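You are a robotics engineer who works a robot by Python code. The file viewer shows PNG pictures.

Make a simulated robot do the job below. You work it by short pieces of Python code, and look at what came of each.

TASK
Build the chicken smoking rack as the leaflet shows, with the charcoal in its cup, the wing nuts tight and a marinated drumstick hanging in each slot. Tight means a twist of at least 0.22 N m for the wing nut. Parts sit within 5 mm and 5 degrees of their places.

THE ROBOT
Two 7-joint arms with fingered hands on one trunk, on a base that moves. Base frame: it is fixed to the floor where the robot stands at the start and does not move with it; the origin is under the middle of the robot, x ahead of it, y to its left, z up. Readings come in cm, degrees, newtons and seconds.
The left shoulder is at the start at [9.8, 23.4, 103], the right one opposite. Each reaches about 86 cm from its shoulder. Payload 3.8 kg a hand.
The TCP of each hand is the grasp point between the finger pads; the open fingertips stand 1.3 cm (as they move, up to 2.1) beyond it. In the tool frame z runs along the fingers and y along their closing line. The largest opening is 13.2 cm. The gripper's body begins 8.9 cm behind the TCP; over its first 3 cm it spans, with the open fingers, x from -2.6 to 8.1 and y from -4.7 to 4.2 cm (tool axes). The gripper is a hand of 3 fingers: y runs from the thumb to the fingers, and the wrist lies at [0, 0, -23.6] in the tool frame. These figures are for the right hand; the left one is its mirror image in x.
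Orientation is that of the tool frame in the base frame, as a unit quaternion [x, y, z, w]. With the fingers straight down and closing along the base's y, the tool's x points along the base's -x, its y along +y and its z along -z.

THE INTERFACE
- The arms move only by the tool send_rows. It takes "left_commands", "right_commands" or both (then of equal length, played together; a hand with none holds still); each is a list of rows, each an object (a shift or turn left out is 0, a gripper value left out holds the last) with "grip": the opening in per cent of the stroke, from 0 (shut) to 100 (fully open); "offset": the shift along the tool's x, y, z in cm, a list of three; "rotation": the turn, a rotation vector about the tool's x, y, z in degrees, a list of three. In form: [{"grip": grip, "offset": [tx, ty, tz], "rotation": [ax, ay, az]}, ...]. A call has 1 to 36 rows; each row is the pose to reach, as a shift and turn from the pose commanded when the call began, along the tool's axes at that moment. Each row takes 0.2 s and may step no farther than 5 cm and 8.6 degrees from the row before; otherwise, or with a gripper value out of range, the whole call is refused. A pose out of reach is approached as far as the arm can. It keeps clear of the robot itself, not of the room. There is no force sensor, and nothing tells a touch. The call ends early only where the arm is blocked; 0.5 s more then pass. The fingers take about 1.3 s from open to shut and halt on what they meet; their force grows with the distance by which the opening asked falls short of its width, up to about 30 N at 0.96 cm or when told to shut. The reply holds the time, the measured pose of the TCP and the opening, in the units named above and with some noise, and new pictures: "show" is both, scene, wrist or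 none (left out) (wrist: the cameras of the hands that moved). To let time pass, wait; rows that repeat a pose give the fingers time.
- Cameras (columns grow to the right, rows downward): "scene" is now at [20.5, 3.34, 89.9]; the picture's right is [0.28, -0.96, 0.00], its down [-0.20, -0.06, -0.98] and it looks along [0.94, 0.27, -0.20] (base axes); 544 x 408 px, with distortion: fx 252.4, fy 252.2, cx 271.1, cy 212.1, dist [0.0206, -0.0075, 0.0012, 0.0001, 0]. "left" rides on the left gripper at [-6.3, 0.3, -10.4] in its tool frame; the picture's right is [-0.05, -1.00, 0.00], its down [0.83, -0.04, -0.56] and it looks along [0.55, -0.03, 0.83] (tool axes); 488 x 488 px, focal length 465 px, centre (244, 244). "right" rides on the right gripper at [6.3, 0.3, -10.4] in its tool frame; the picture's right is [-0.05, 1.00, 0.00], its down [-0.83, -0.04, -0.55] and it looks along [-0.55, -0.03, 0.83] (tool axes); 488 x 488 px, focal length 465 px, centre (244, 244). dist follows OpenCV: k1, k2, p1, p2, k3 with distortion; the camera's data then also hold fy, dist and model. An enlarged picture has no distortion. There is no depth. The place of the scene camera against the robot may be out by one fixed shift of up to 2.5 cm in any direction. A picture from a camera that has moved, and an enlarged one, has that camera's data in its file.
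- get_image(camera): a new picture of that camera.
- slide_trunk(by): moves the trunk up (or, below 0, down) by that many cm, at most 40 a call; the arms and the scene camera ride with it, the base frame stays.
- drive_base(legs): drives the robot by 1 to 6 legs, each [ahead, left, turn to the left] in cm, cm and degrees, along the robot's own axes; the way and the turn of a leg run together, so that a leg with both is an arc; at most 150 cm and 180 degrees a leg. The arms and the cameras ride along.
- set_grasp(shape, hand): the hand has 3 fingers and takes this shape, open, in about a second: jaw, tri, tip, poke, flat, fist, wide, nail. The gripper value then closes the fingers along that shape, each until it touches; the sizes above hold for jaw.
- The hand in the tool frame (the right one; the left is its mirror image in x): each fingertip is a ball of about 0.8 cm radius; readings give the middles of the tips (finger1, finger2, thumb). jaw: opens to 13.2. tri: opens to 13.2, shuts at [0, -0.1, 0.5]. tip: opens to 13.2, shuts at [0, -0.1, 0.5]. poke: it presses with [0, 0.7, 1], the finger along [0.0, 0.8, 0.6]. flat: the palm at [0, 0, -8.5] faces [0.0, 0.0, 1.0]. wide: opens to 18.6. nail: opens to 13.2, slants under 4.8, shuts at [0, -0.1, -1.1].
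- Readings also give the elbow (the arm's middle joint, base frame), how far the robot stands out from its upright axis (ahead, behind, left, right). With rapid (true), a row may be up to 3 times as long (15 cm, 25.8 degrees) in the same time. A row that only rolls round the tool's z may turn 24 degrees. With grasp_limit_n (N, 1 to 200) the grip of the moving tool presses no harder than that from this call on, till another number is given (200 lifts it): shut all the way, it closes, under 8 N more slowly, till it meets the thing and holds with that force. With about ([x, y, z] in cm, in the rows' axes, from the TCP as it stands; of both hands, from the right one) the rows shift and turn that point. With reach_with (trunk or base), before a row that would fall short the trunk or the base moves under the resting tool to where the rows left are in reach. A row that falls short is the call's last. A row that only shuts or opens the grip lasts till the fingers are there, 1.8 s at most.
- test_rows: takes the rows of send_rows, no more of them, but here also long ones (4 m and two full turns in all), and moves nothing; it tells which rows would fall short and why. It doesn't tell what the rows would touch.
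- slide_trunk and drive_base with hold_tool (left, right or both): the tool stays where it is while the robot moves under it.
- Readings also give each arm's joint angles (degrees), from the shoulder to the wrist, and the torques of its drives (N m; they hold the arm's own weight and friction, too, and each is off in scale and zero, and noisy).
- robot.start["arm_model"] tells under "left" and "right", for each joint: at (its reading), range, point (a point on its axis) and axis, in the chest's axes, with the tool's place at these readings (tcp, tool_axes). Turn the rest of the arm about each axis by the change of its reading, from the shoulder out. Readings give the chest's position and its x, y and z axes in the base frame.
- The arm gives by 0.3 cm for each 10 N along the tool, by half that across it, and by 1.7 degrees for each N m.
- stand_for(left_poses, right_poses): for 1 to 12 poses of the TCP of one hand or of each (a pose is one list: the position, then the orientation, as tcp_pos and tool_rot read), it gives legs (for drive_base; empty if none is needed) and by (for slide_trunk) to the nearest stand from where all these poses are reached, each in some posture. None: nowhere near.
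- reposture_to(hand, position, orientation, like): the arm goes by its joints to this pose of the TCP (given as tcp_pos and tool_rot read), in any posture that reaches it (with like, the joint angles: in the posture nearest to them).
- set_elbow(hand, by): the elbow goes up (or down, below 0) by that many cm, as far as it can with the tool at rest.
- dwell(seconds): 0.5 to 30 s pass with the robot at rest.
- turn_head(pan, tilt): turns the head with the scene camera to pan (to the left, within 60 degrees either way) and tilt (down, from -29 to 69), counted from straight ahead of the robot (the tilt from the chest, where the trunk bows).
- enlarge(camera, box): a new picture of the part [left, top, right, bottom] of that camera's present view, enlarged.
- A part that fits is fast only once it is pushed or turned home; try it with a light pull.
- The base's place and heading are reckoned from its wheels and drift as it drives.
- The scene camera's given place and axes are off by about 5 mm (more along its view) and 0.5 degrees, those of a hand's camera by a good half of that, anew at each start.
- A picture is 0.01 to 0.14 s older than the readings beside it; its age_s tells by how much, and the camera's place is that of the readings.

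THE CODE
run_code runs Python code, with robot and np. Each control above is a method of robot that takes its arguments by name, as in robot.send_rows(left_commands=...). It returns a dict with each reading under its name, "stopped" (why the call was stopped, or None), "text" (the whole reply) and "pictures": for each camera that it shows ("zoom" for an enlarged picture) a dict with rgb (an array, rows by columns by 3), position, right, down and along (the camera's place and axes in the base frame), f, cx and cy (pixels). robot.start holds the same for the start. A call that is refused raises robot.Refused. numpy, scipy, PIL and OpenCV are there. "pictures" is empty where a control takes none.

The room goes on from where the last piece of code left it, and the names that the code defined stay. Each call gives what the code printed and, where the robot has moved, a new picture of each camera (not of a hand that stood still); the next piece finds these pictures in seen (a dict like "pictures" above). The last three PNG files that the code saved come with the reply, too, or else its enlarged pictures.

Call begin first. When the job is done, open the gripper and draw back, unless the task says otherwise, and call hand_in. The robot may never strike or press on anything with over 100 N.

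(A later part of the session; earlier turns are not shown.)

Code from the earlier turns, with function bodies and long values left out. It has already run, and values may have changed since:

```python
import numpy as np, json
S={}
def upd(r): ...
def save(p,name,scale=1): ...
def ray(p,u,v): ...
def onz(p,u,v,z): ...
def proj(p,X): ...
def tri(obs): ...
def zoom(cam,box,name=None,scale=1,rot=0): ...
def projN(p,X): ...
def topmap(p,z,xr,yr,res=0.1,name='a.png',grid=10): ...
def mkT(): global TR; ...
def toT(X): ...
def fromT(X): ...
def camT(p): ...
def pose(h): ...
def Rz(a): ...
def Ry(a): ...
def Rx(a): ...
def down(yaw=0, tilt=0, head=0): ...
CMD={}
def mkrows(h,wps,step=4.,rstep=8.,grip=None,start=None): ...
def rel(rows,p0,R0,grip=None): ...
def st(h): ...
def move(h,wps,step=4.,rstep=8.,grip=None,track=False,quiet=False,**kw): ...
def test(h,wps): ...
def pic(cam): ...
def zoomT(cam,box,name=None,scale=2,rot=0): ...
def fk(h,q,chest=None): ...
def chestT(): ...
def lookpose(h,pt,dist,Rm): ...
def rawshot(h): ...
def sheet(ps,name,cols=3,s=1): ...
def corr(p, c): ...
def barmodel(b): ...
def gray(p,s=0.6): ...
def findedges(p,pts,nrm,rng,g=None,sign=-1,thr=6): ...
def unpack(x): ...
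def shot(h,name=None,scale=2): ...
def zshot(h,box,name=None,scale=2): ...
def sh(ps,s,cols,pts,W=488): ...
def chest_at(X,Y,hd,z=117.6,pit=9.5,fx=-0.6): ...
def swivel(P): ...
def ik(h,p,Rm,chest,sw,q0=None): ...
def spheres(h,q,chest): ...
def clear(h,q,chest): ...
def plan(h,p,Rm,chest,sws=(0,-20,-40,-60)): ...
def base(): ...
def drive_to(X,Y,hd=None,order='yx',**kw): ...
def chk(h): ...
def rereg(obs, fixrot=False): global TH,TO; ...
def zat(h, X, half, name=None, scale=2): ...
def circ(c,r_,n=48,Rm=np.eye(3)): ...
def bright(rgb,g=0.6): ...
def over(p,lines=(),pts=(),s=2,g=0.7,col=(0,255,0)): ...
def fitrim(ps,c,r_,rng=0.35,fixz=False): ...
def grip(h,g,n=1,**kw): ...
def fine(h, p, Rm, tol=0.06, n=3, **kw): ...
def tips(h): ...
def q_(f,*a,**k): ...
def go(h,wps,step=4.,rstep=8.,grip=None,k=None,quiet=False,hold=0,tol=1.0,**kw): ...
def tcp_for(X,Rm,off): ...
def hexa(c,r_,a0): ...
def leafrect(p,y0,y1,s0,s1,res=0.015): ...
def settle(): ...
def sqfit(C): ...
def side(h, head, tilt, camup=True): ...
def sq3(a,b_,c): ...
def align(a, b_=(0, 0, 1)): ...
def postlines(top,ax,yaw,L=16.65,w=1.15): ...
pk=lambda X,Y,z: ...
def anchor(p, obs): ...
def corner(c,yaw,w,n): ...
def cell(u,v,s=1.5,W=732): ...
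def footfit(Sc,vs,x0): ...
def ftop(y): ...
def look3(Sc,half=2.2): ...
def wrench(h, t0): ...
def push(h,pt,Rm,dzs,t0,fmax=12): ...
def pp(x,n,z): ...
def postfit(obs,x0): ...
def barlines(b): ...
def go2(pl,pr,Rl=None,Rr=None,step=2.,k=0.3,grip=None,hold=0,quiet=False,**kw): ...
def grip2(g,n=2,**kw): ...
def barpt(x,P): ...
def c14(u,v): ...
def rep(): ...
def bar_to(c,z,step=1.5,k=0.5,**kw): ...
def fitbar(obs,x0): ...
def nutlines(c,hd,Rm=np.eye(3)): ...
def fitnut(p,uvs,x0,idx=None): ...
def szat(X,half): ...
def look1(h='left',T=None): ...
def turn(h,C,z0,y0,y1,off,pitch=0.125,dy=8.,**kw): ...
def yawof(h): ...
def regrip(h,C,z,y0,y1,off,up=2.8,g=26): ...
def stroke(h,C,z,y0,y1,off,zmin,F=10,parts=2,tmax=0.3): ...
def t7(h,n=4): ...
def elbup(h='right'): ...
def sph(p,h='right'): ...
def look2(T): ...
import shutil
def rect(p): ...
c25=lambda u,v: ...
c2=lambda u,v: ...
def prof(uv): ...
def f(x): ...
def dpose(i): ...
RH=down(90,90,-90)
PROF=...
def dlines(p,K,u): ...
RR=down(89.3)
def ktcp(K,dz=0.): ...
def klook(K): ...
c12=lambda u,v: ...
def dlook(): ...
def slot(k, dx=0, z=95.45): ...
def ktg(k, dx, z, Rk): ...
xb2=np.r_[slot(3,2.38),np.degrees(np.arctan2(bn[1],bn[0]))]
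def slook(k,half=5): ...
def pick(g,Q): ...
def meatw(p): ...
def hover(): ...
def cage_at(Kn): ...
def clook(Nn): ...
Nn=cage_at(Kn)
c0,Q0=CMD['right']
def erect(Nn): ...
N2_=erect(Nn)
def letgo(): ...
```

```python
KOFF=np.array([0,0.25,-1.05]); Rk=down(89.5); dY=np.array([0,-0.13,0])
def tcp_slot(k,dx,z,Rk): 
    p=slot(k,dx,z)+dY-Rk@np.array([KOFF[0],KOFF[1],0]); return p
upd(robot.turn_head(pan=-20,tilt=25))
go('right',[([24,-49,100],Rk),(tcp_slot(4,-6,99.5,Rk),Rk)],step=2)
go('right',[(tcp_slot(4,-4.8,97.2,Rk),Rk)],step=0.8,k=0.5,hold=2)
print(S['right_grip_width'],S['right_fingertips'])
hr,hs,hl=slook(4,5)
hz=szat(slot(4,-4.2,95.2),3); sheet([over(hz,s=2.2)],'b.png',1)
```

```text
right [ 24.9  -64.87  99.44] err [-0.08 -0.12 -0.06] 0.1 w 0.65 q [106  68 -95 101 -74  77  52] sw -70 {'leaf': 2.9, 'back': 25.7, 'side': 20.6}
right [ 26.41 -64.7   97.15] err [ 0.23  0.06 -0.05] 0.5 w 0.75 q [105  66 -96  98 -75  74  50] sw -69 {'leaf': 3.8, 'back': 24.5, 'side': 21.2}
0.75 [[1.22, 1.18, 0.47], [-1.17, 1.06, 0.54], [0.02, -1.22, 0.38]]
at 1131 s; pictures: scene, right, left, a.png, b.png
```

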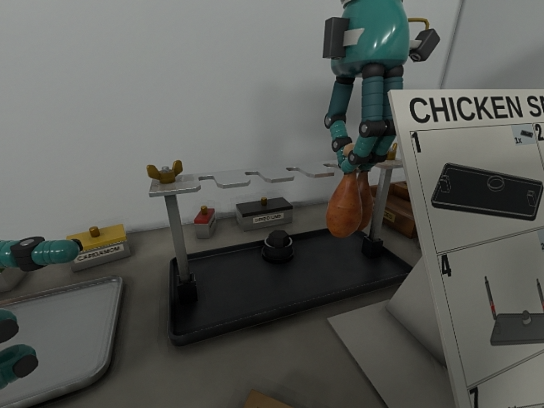

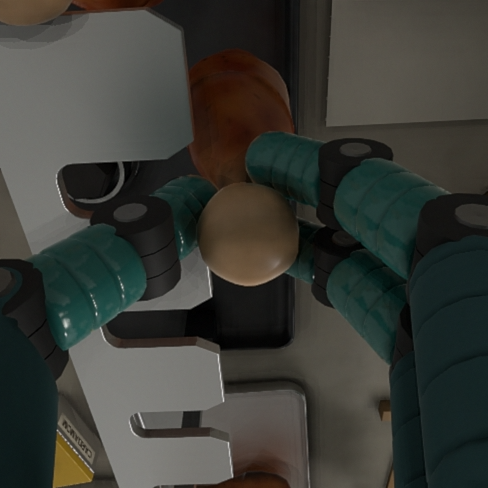

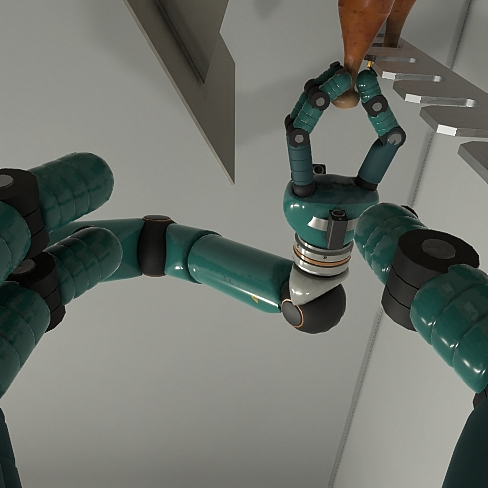

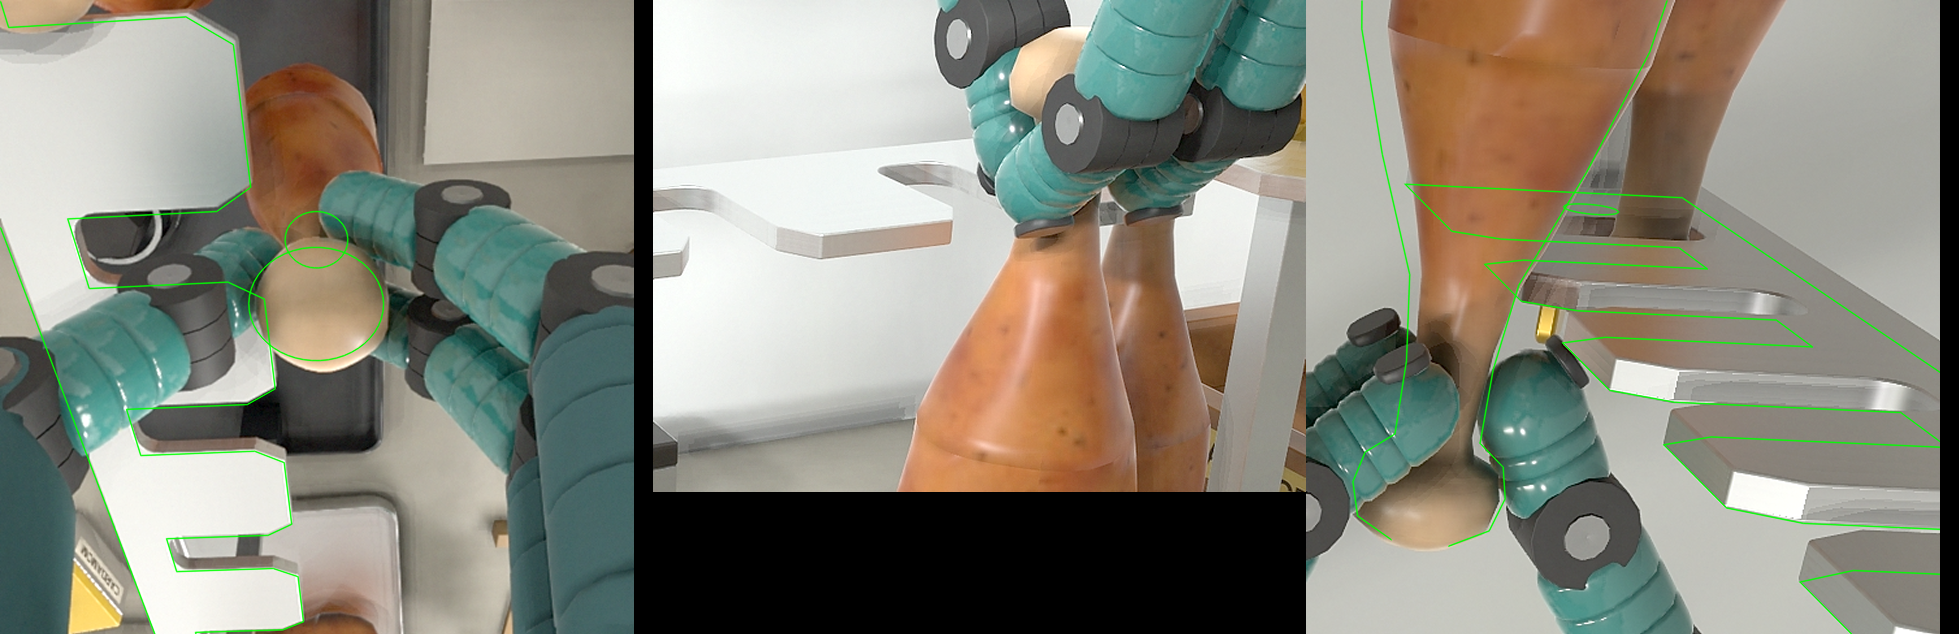

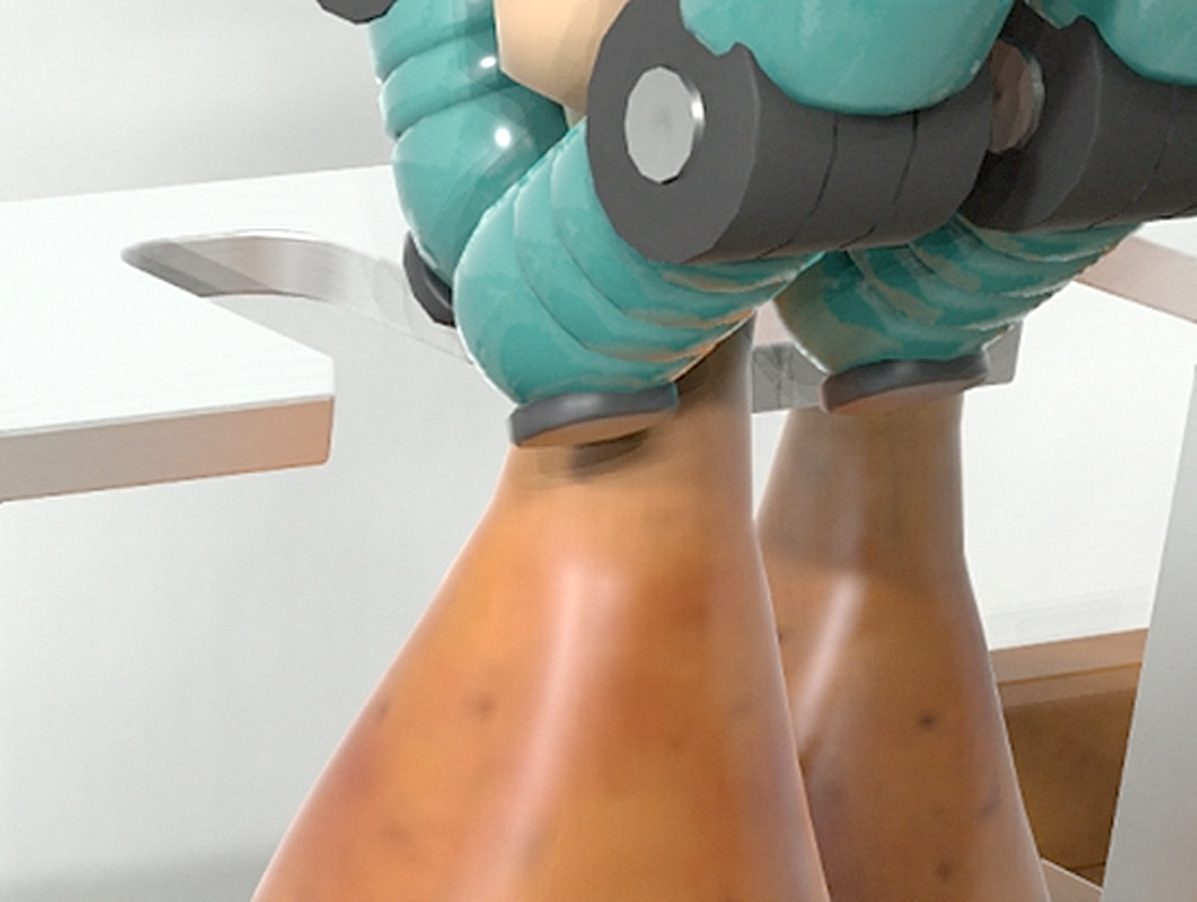

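```python
hr0=hr
grip('right',8.2,3); upd(robot.dwell(seconds=1)); print(S['right_grip_width'],S['right_fingertips'])
go('right',[(tcp_slot(4,-4.5,97.1,Rk),Rk)],step=0.3,k=0.4,hold=2)
KOFF=np.array([0,0.25,-0.65])
hr,hs,hl=slook(4,5)
hz=szat(slot(4,-4.2,95.2),3); sheet([over(hz,s=2.2)],'b.png',1)
```

```text
1.14 [[1.26, 1.39, 0.43], [-1.22, 1.4, 0.58], [0.08, -1.29, 0.39]]
right [ 26.51 -64.8   97.03] err [ 0.03 -0.04 -0.07] 0.1 w 1.15 q [105  65 -97  97 -75  74  50] sw -69 {'leaf': 4.0, 'back': 24.4, 'side': 21.5}
at 1134 s; pictures: scene, right, a.png, b.png
```

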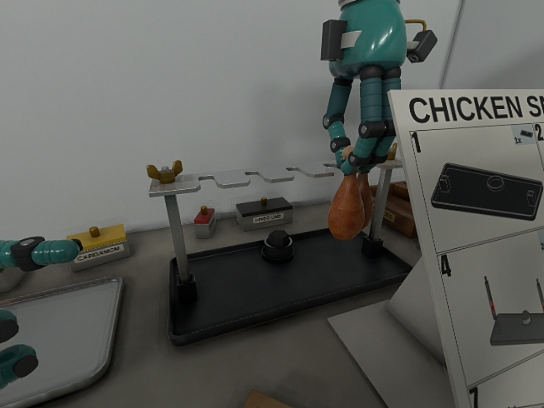

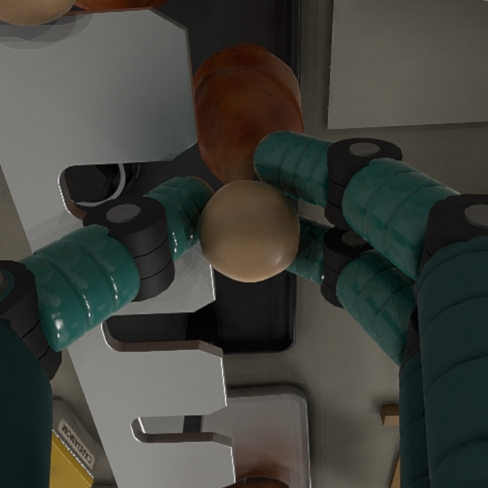

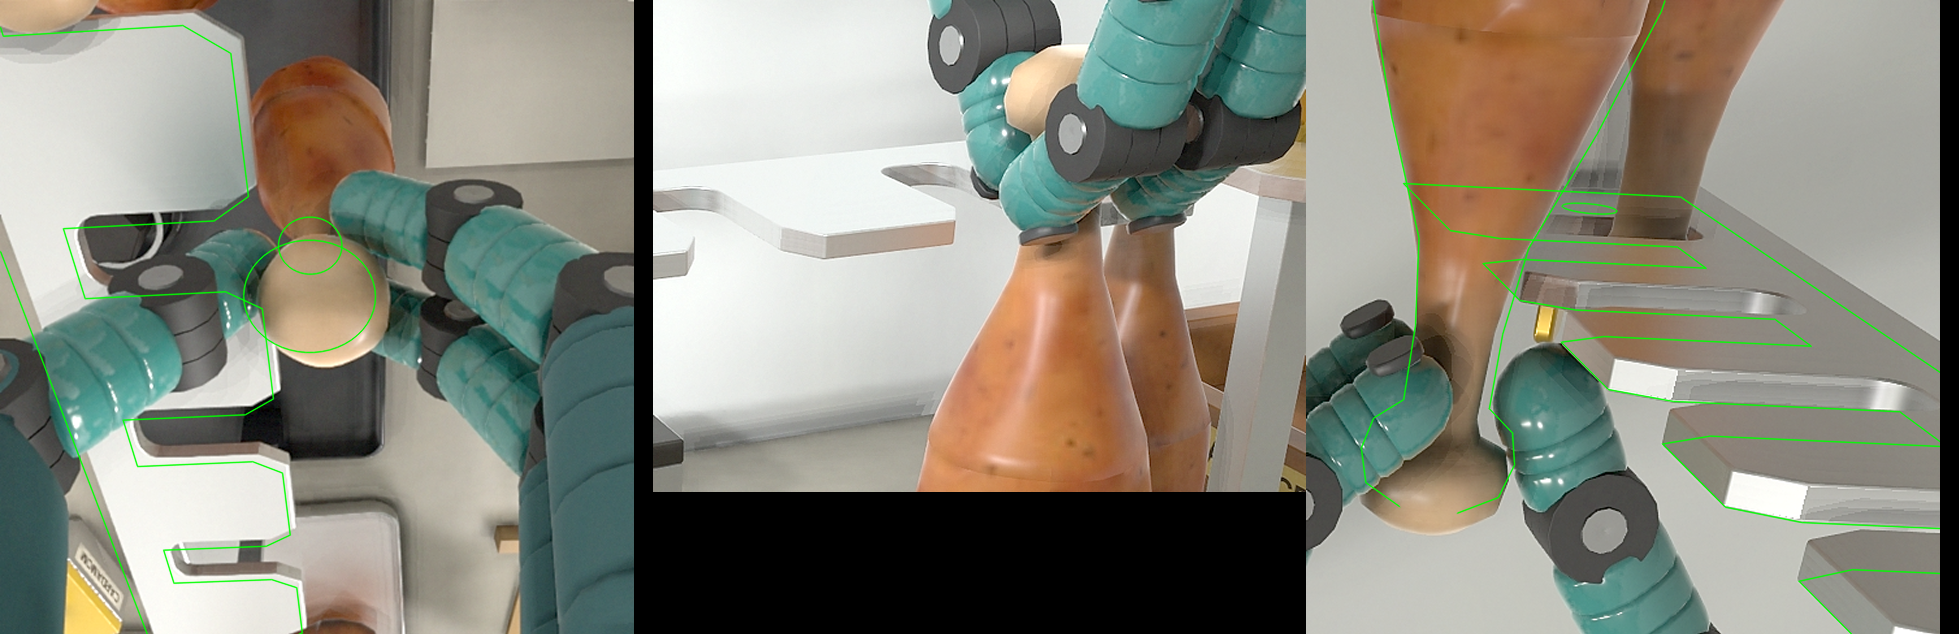

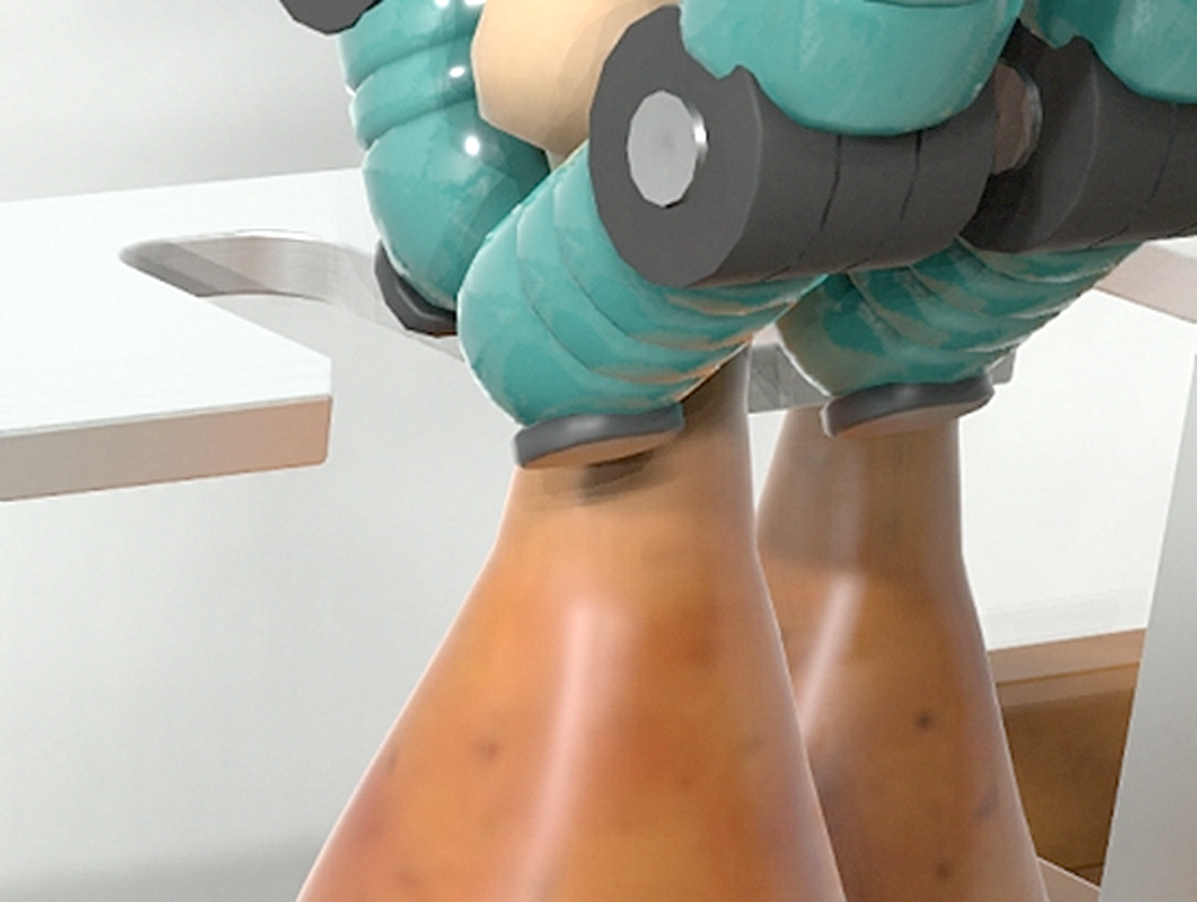

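```python
grip('right',5,3,grasp_limit_n=5); print(S['right_grip_width'],S['right_fingertips'])
KOFF=np.array([0,0.25,-0.9]); Rk=down(179.5)
go('right',[(tcp_slot(4,-4.9,97.6,down(89.5)),down(89.5)),(tcp_slot(4,-4.9,97.6,Rk),Rk)],step=0.5,rstep=5,k=0.4)
go('right',[(tcp_slot(4,-4.5,97.15,Rk),Rk)],step=0.3,k=0.4,hold=3)
hr,hs,hl=slook(4,5); print(S['right_grip_width'],S['right_fingertips'])
hz=zat('right',slot(4,-3,95.45),3.5); P,Rm=pose('right'); K=P+Rm@KOFF
sheet([over(hz,barlines(xb2)+[circ(K,1.25),circ(K-[0,0,K[2]-95.45],.75)],s=2)],'b.png',1)
```

```text
1.07 [[1.17, 1.2, 0.54], [-1.14, 1.15, 0.5], [0.01, -1.2, 0.35]]
right [ 25.77 -64.56  97.63] err [-0.06 -0.06  0.03] 0.3 w 1.02 q [101  66 -90  99 -78  78 -38] sw -73 {'leaf': 5.2, 'back': 21.3, 'side': 20.7}
right [ 26.2  -64.51  97.12] err [-0.03 -0.01 -0.03] 0.2 w 1.03 q [100  66 -90  98 -78  78 -38] sw -73 {'leaf': 5.2, 'back': 20.9, 'side': 20.9}
1.03 [[1.17, 1.08, 0.5], [-1.19, 1.04, 0.45], [0.01, -1.2, 0.35]]
at 1141 s; pictures: scene, right, a.png, b.png
```

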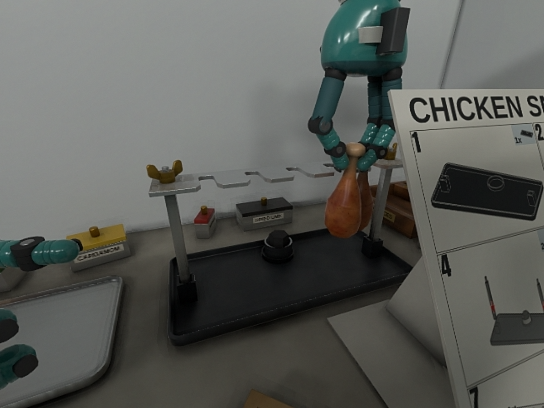

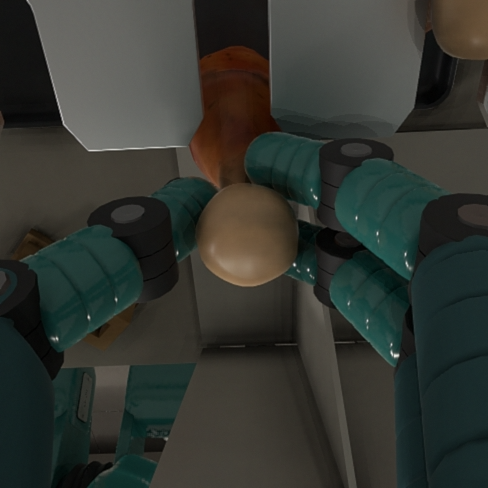

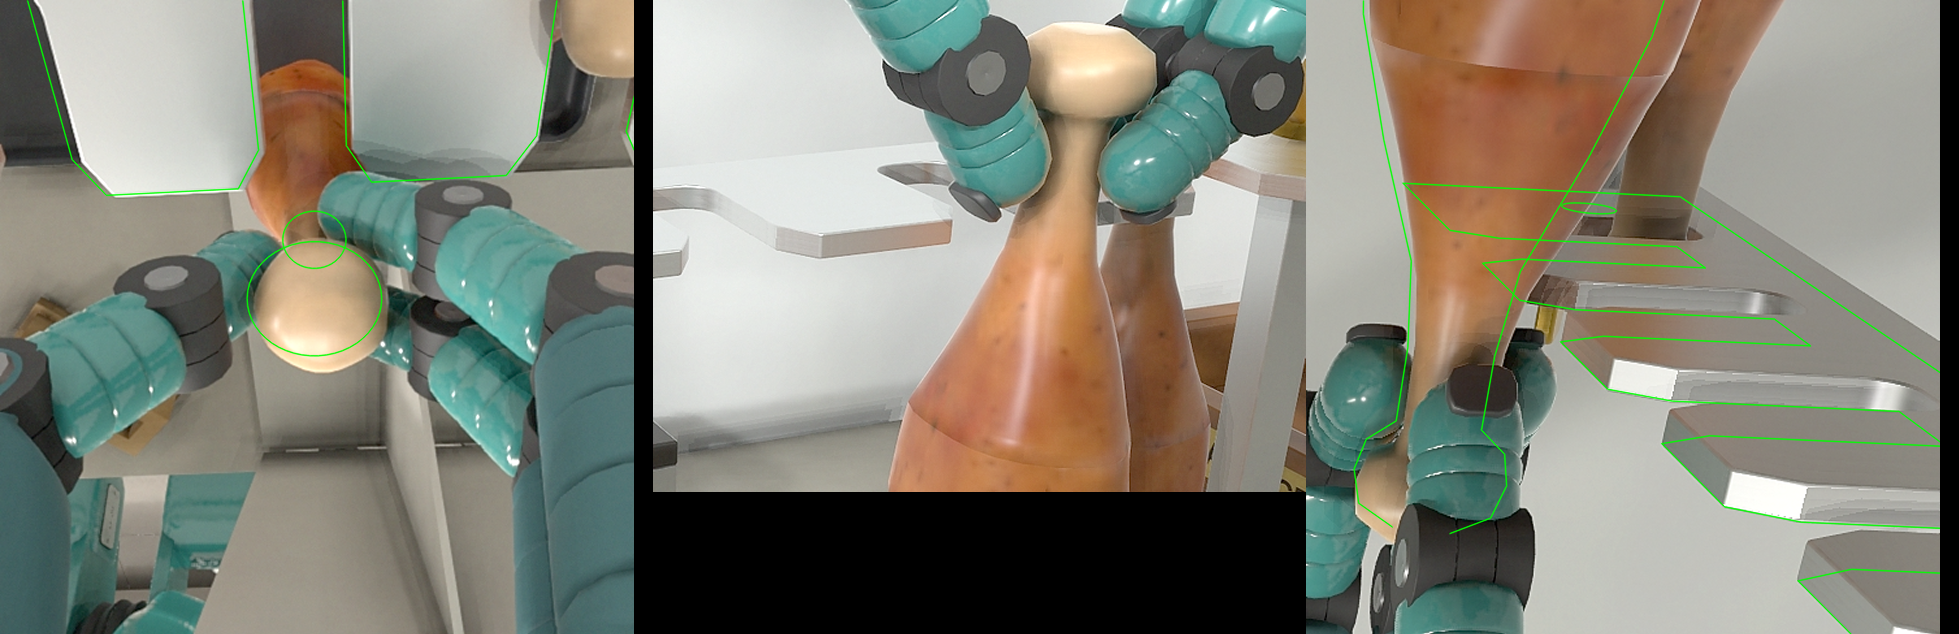

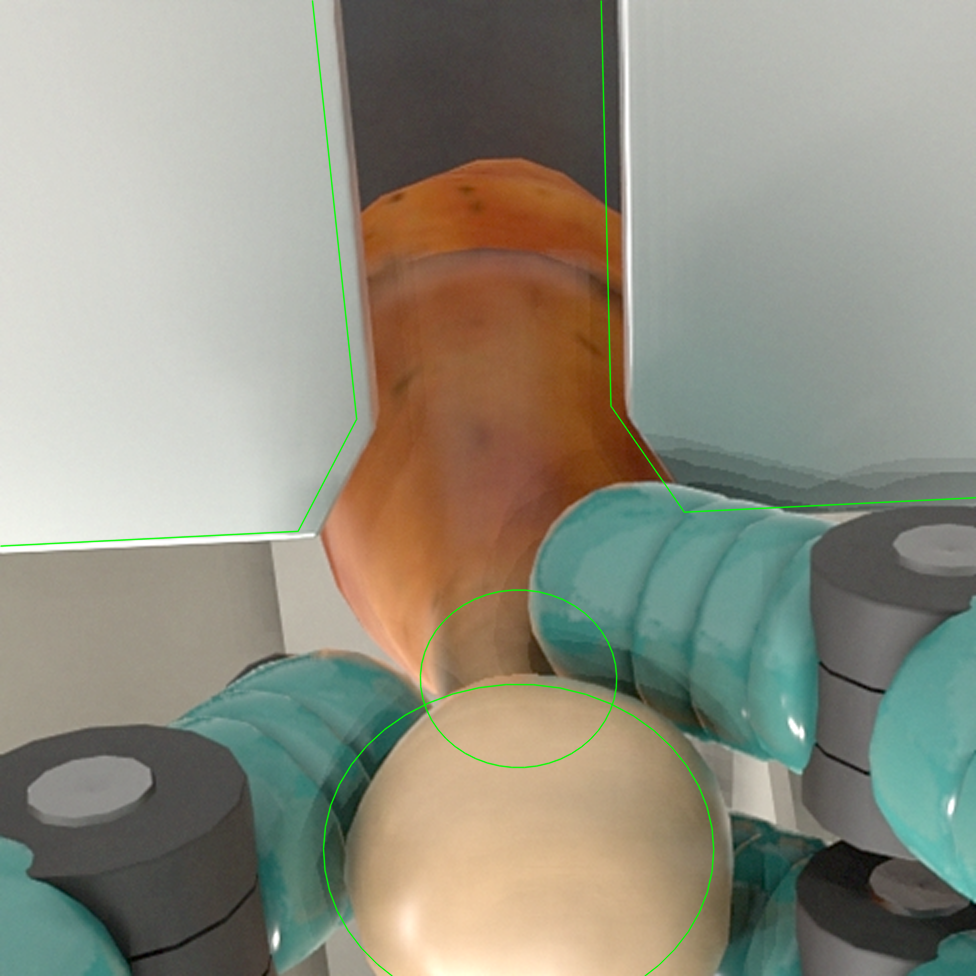

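```python
t0=np.array(S['right_joint torques']); eY=np.array([0,0.06,0])
go('right',[(tcp_slot(4,-2.2,97.17,Rk)+eY,Rk)],step=0.3,k=0.3); print(wrench('right',t0).round(1),S['right_fingertips'])
hr,hs,hl=slook(4,5)
```

```text
right [ 28.54 -64.27  97.14] err [ 0.    0.19 -0.03] 0.2 w 0.95 q [100  62 -90  92 -78  79 -42] sw -73 {'leaf': 7.2, 'back': 18.6, 'side': 22.1}
[-0.1 -0.4 -0.5] [[1.18, 1.22, 0.44], [-1.19, 1.04, 0.45], [0.0, -1.14, 0.29]]
at 1143 s; pictures: scene, right, a.png
```

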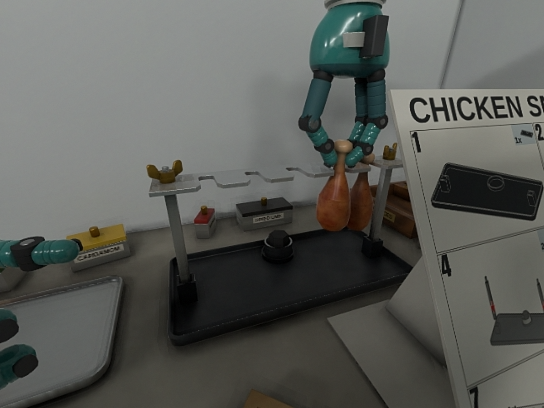

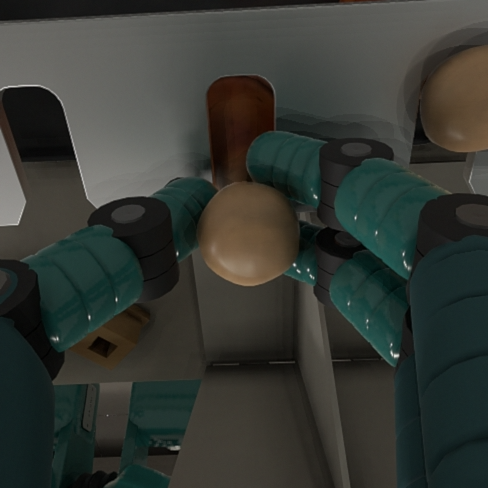

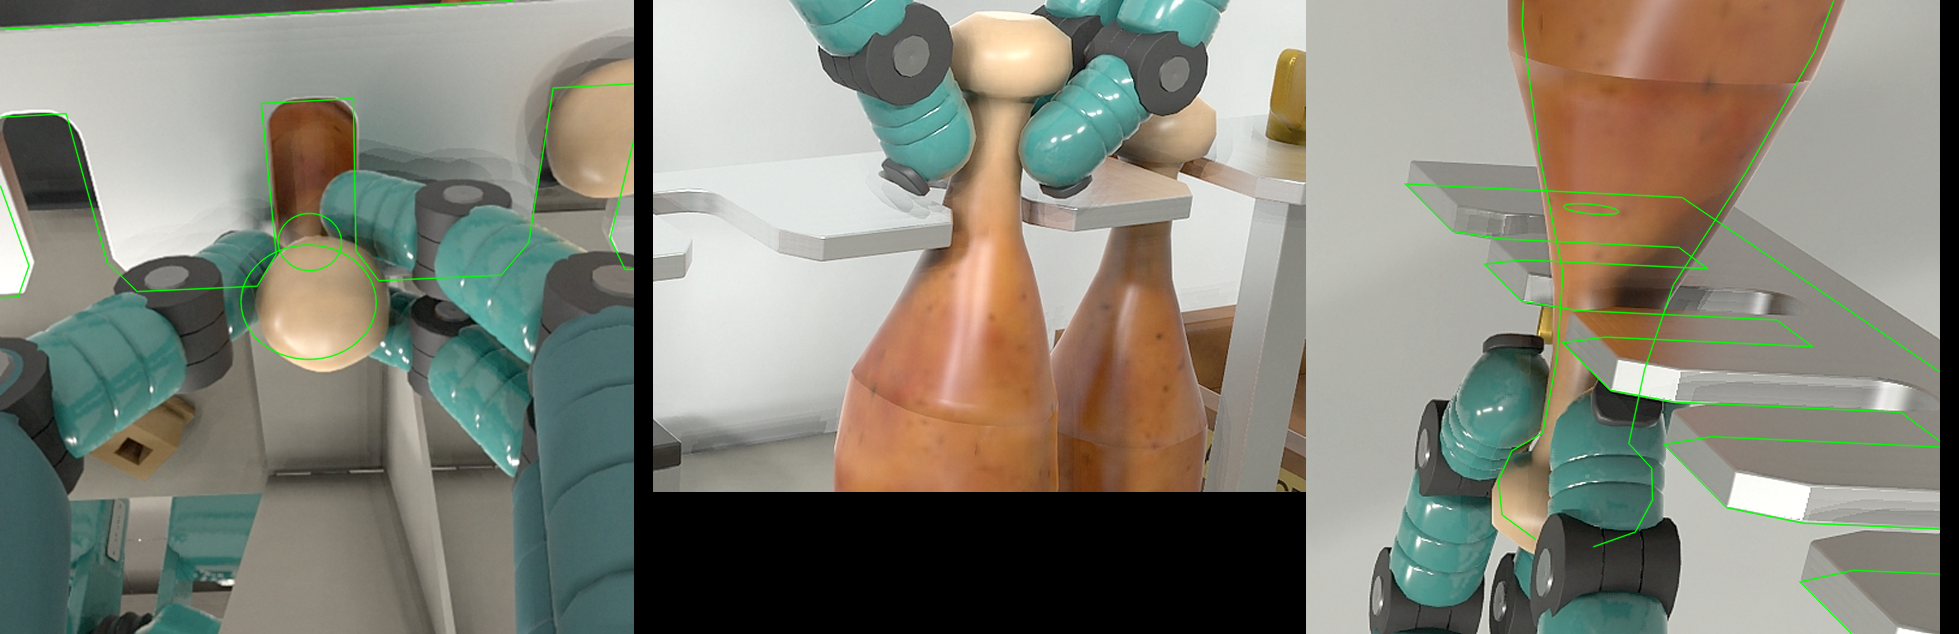

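```python
go('right',[(tcp_slot(4,0.0,97.15,Rk)+eY*0.3,Rk)],step=0.25,k=0.2); print(wrench('right',t0).round(1),S['right_fingertips'])
hr,hs,hl=slook(4,5); shutil.copy('a.png','b.png')
def release(k):
    t0=np.array(S['right_joint torques']); pt,Rn=CMD['right']
    push('right',pt.copy(),Rn,[0.12],t0,fmax=2)
    for g_ in (9,12,15,18,24):
        grip('right',g_,2); print(g_,S['right_grip_width'],end='; ')
    c0,Q0=CMD['right']; go('right',[(c0+[0,0,3],Q0)],step=0.7,quiet=True); go('right',[(slot(k,-1,103),Q0)],quiet=True)
release(4); hr,hs,hl=slook(4,7)
```

```text
right [ 30.66 -64.47  97.13] err [-0.07  0.06 -0.02] 0.1 w 0.91 q [100  60 -89  86 -77  80 -45] sw -74 {'leaf': 9.0, 'back': 16.5, 'side': 23.3}
[-0.3  0.2 -1.3] [[1.18, 1.13, 0.54], [-1.19, 1.04, 0.45], [0.03, -1.13, 0.27]]
0.12 [ 30.66 -64.46  97.11] [-0.06  0.06  0.08] [-0.  0.  1.] 0.91
9 1.11; 12 1.79; 15 1.89; 18 2.3; 24 3.21;
at 1152 s; pictures: scene, right, left, b.png, a.png
```

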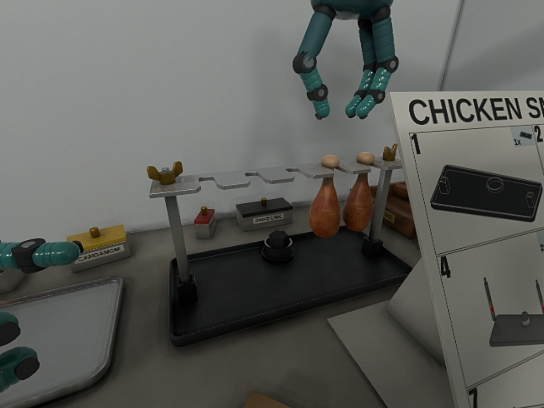

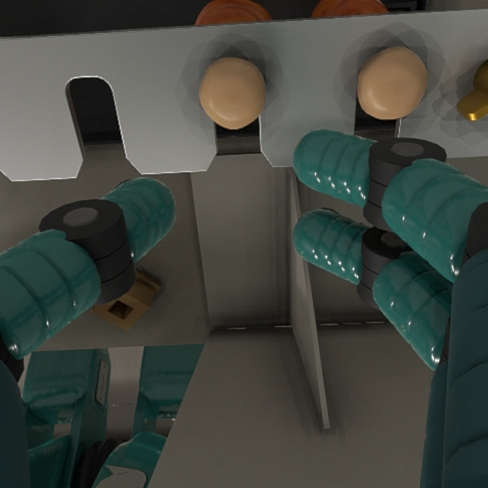

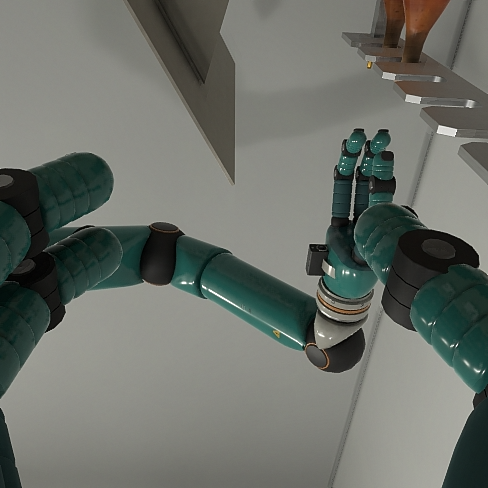

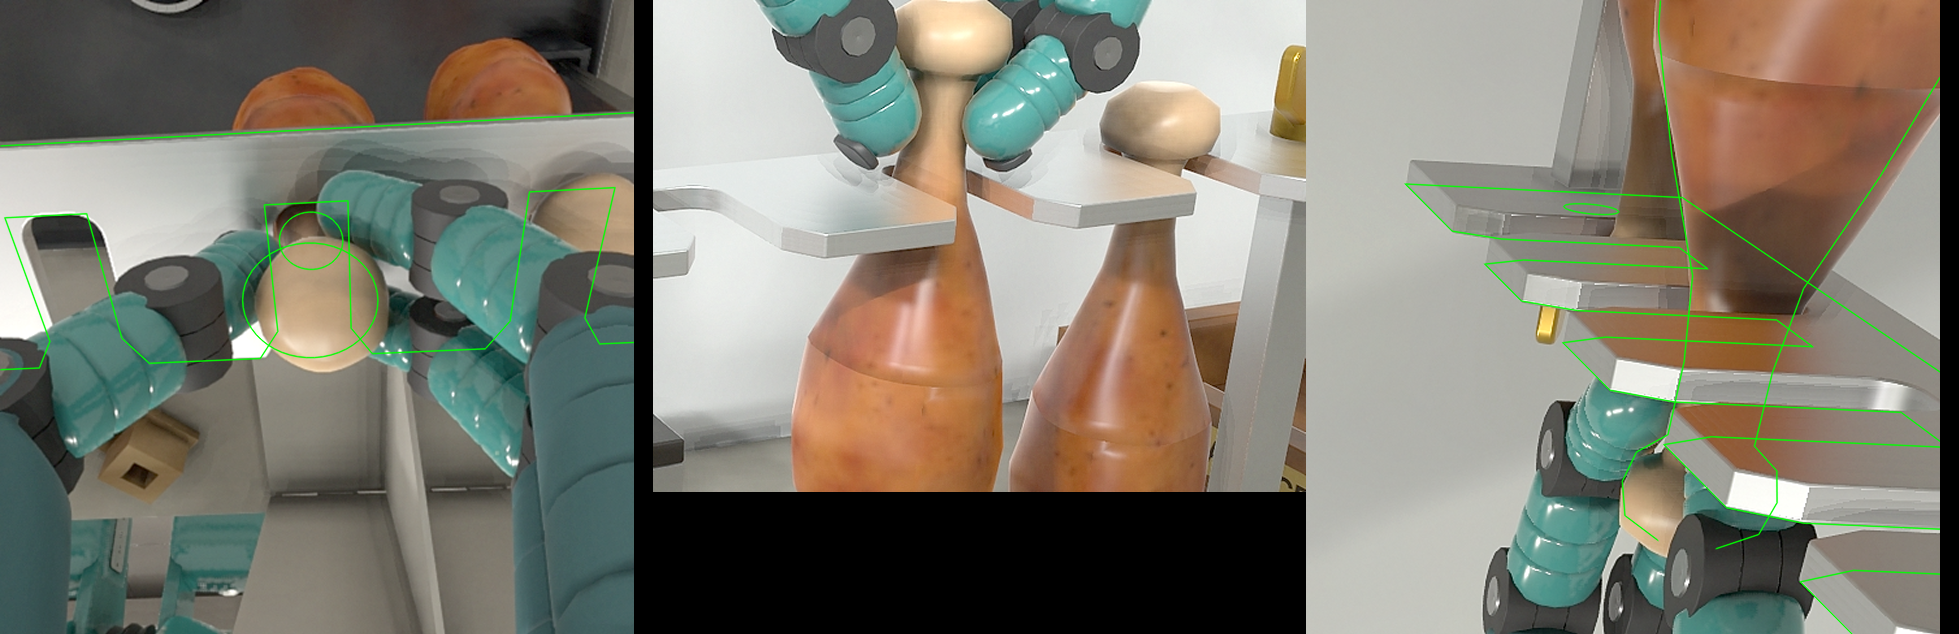

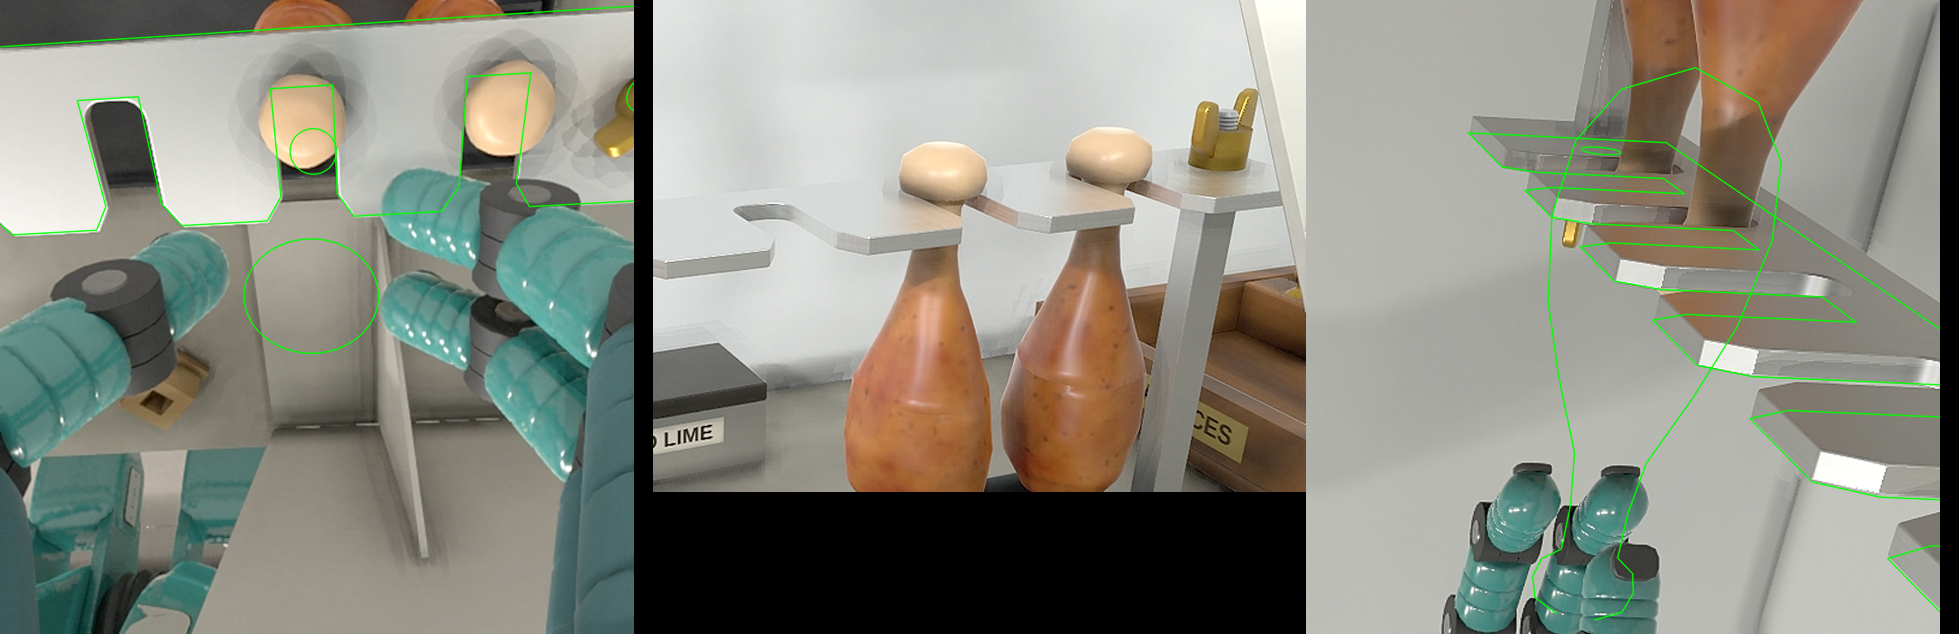

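```python
go('right',[([28,-56,106],down(135)),([26,-53,106],RR)],grip=30)
upd(robot.turn_head(pan=0,tilt=45))
go('left',[([19,-32,97],down(90)),([29,-6,99],down(90))],grip=70)
d2=shot('left')
go('left',[([22,-15,98],down(180))])
d1=shot('left')
sheet([over(d1,s=2),over(d2,s=2)],'a.png',2)
```

```text
right [ 25.96 -53.02 106.08] err [-0.04 -0.02  0.08] 0.3 w 4.08 q [117  52 -94  91 -66  82  60] sw -67 {'leaf': 9.9, 'back': 24.9, 'side': 29.3}
left [28.64 -5.8  98.88] err [-0.36  0.2  -0.12] 0.3 w 9.16 q [ 92  76 -83  87 -78  83  30] sw 77 {'leaf': 50.1, 'back': 22.2, 'side': 88.0}
left [ 22.28 -15.03  97.98] err [ 0.28 -0.03 -0.02] 0.4 w 9.16 q [ 99  76 -89 109 -79  78 141] sw 74 {'leaf': 39.3, 'back': 28.0, 'side': 87.9}
at 1163 s; pictures: scene, right, left, a.png
```

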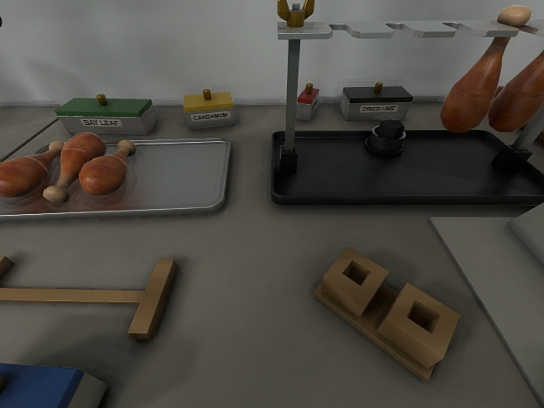

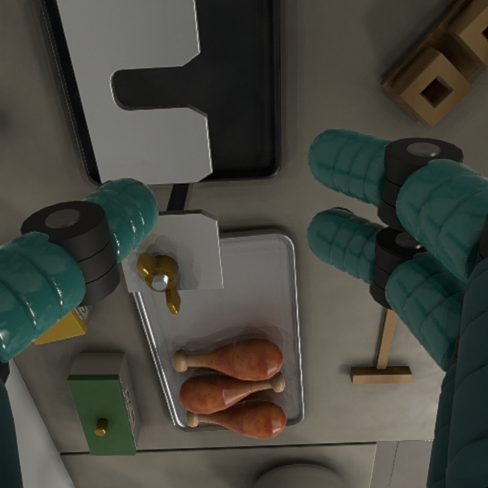

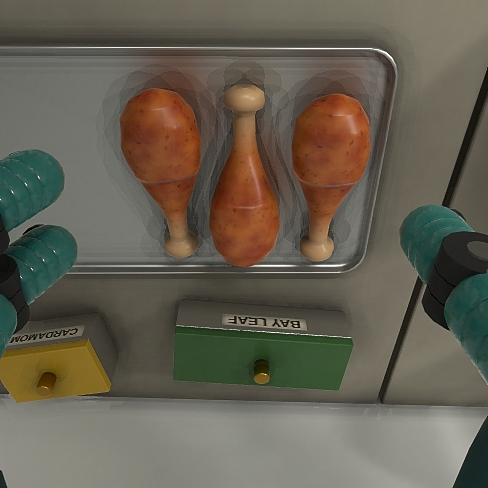

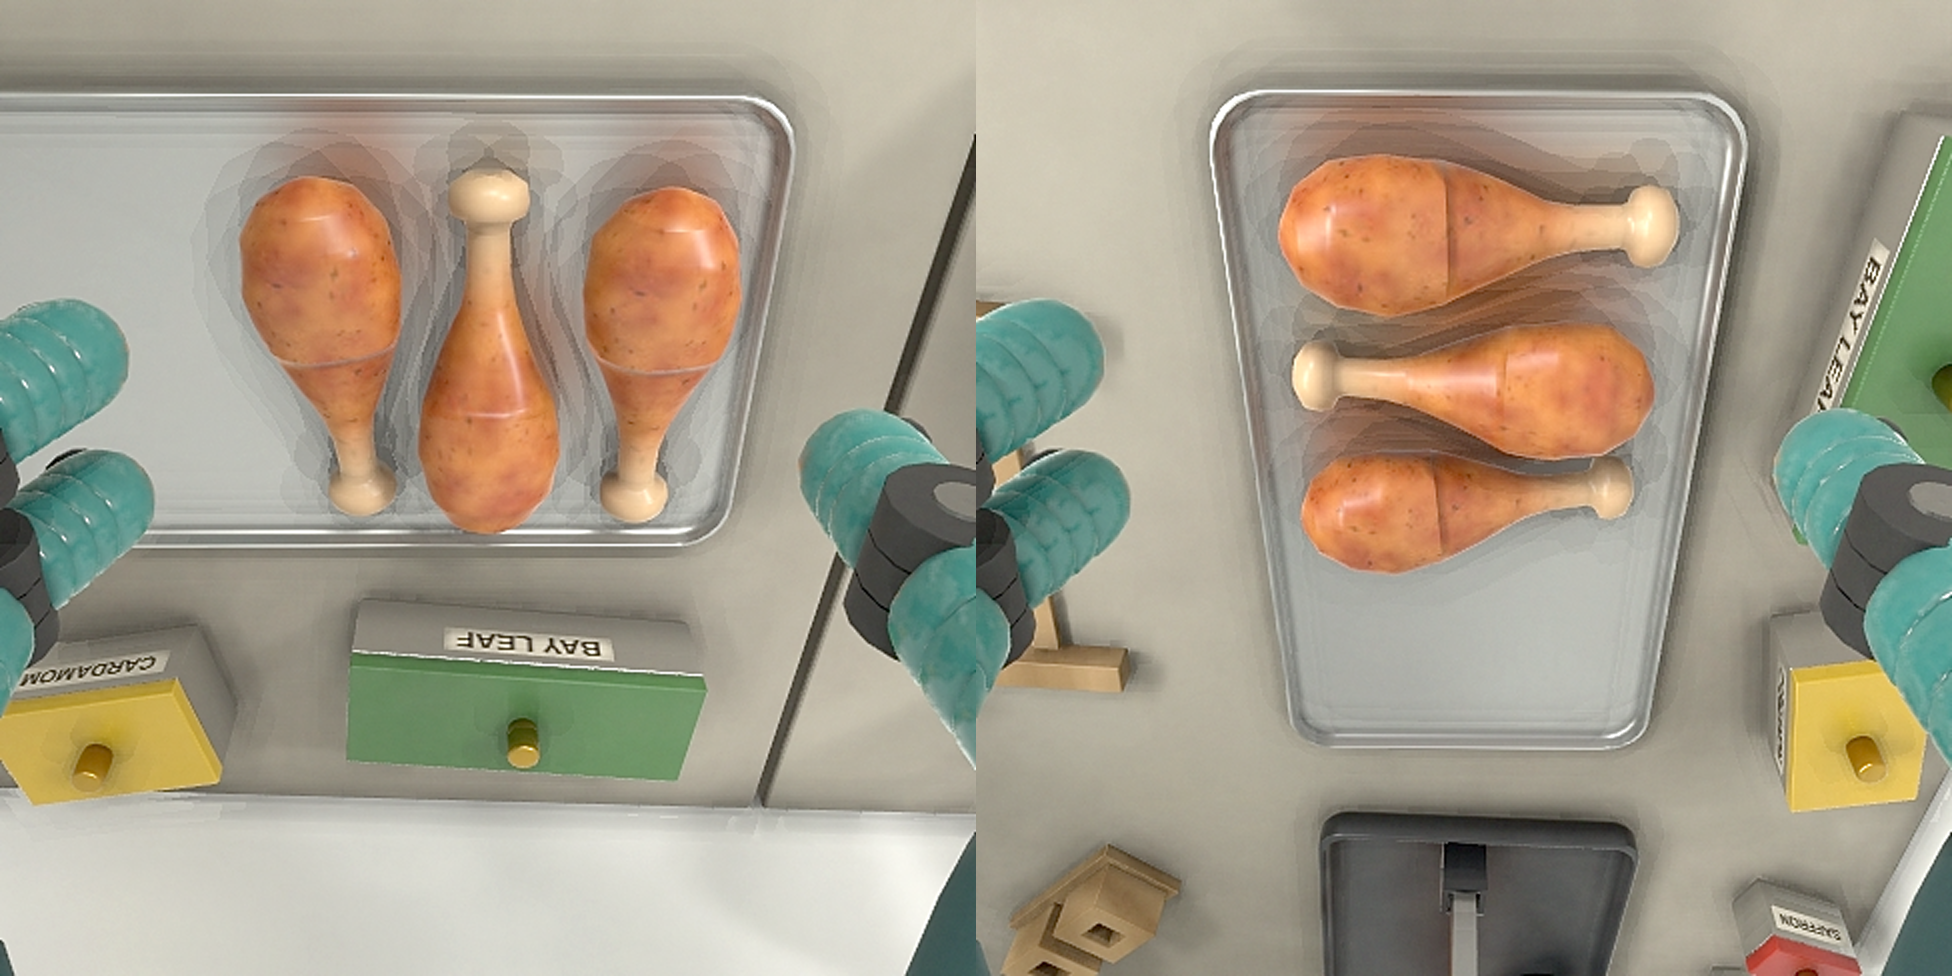

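```python
for i,(a,b,c,d) in {3:((362,490),(1610,488),(321,275),(1385,513)),2:((489,198),(1316,376),(488,445),(1570,390)),1:((633,496),(1652,226),(662,283),(1385,235))}.items():
    print(i,tri([(d1,*c2(*a)),(d2,*c2(b[0]-976,b[1]))]),tri([(d1,*c2(*c)),(d2,*c2(d[0]-976,d[1]))]))
print(PROF)
print(pose('left'),pose('right'))
L=[]
ims=[]
for p in (d1,d2):
    L=[]
    for i in (1,2,3):
        g,Q,K,u,yaw=dpose(i); L+=dlines(p,K,u)
    ims.append(over(p,L,s=2))
sheet(ims,'a.png',2)
```

```text
3 (array([ 35.27, -18.91,  79.62]), [0.01, 0.01]) (array([ 26.65, -19.93,  80.37]), [0.06, 0.06])
2 (array([ 24.17, -14.7 ,  79.52]), [0.01, 0.01]) (array([ 33.05, -14.42,  79.97]), [0.2, 0.2])
1 (array([35.23, -8.71, 79.45]), [0.05, 0.05]) (array([26.55, -9.13, 80.14]), [0.13, 0.13])
[[-0.88  0.95]
 [-0.55  2.18]
 [ 0.    2.5 ]
 [ 0.5   2.25]
 [ 0.84  1.38]
 [ 2.    1.38]
 [ 3.3   1.7 ]
 [ 5.    3.1 ]
 [ 6.7   4.25]
 [ 8.6   4.8 ]
 [10.2   4.35]
 [11.3   2.85]
 [11.85  0.  ]]
(array([ 22.28, -15.03,  97.98]), array([[ 1.  , -0.  ,  0.  ],
       [-0.  , -1.  ,  0.01],
       [ 0.  , -0.01, -1.  ]])) (array([ 26.05, -52.86, 106.02]), array([[-0.01, -1.  ,  0.  ],
       [-1.  ,  0.01,  0.  ],
       [-0.  , -0.  , -1.  ]]))
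at 1163 s; pictures: a.png
```

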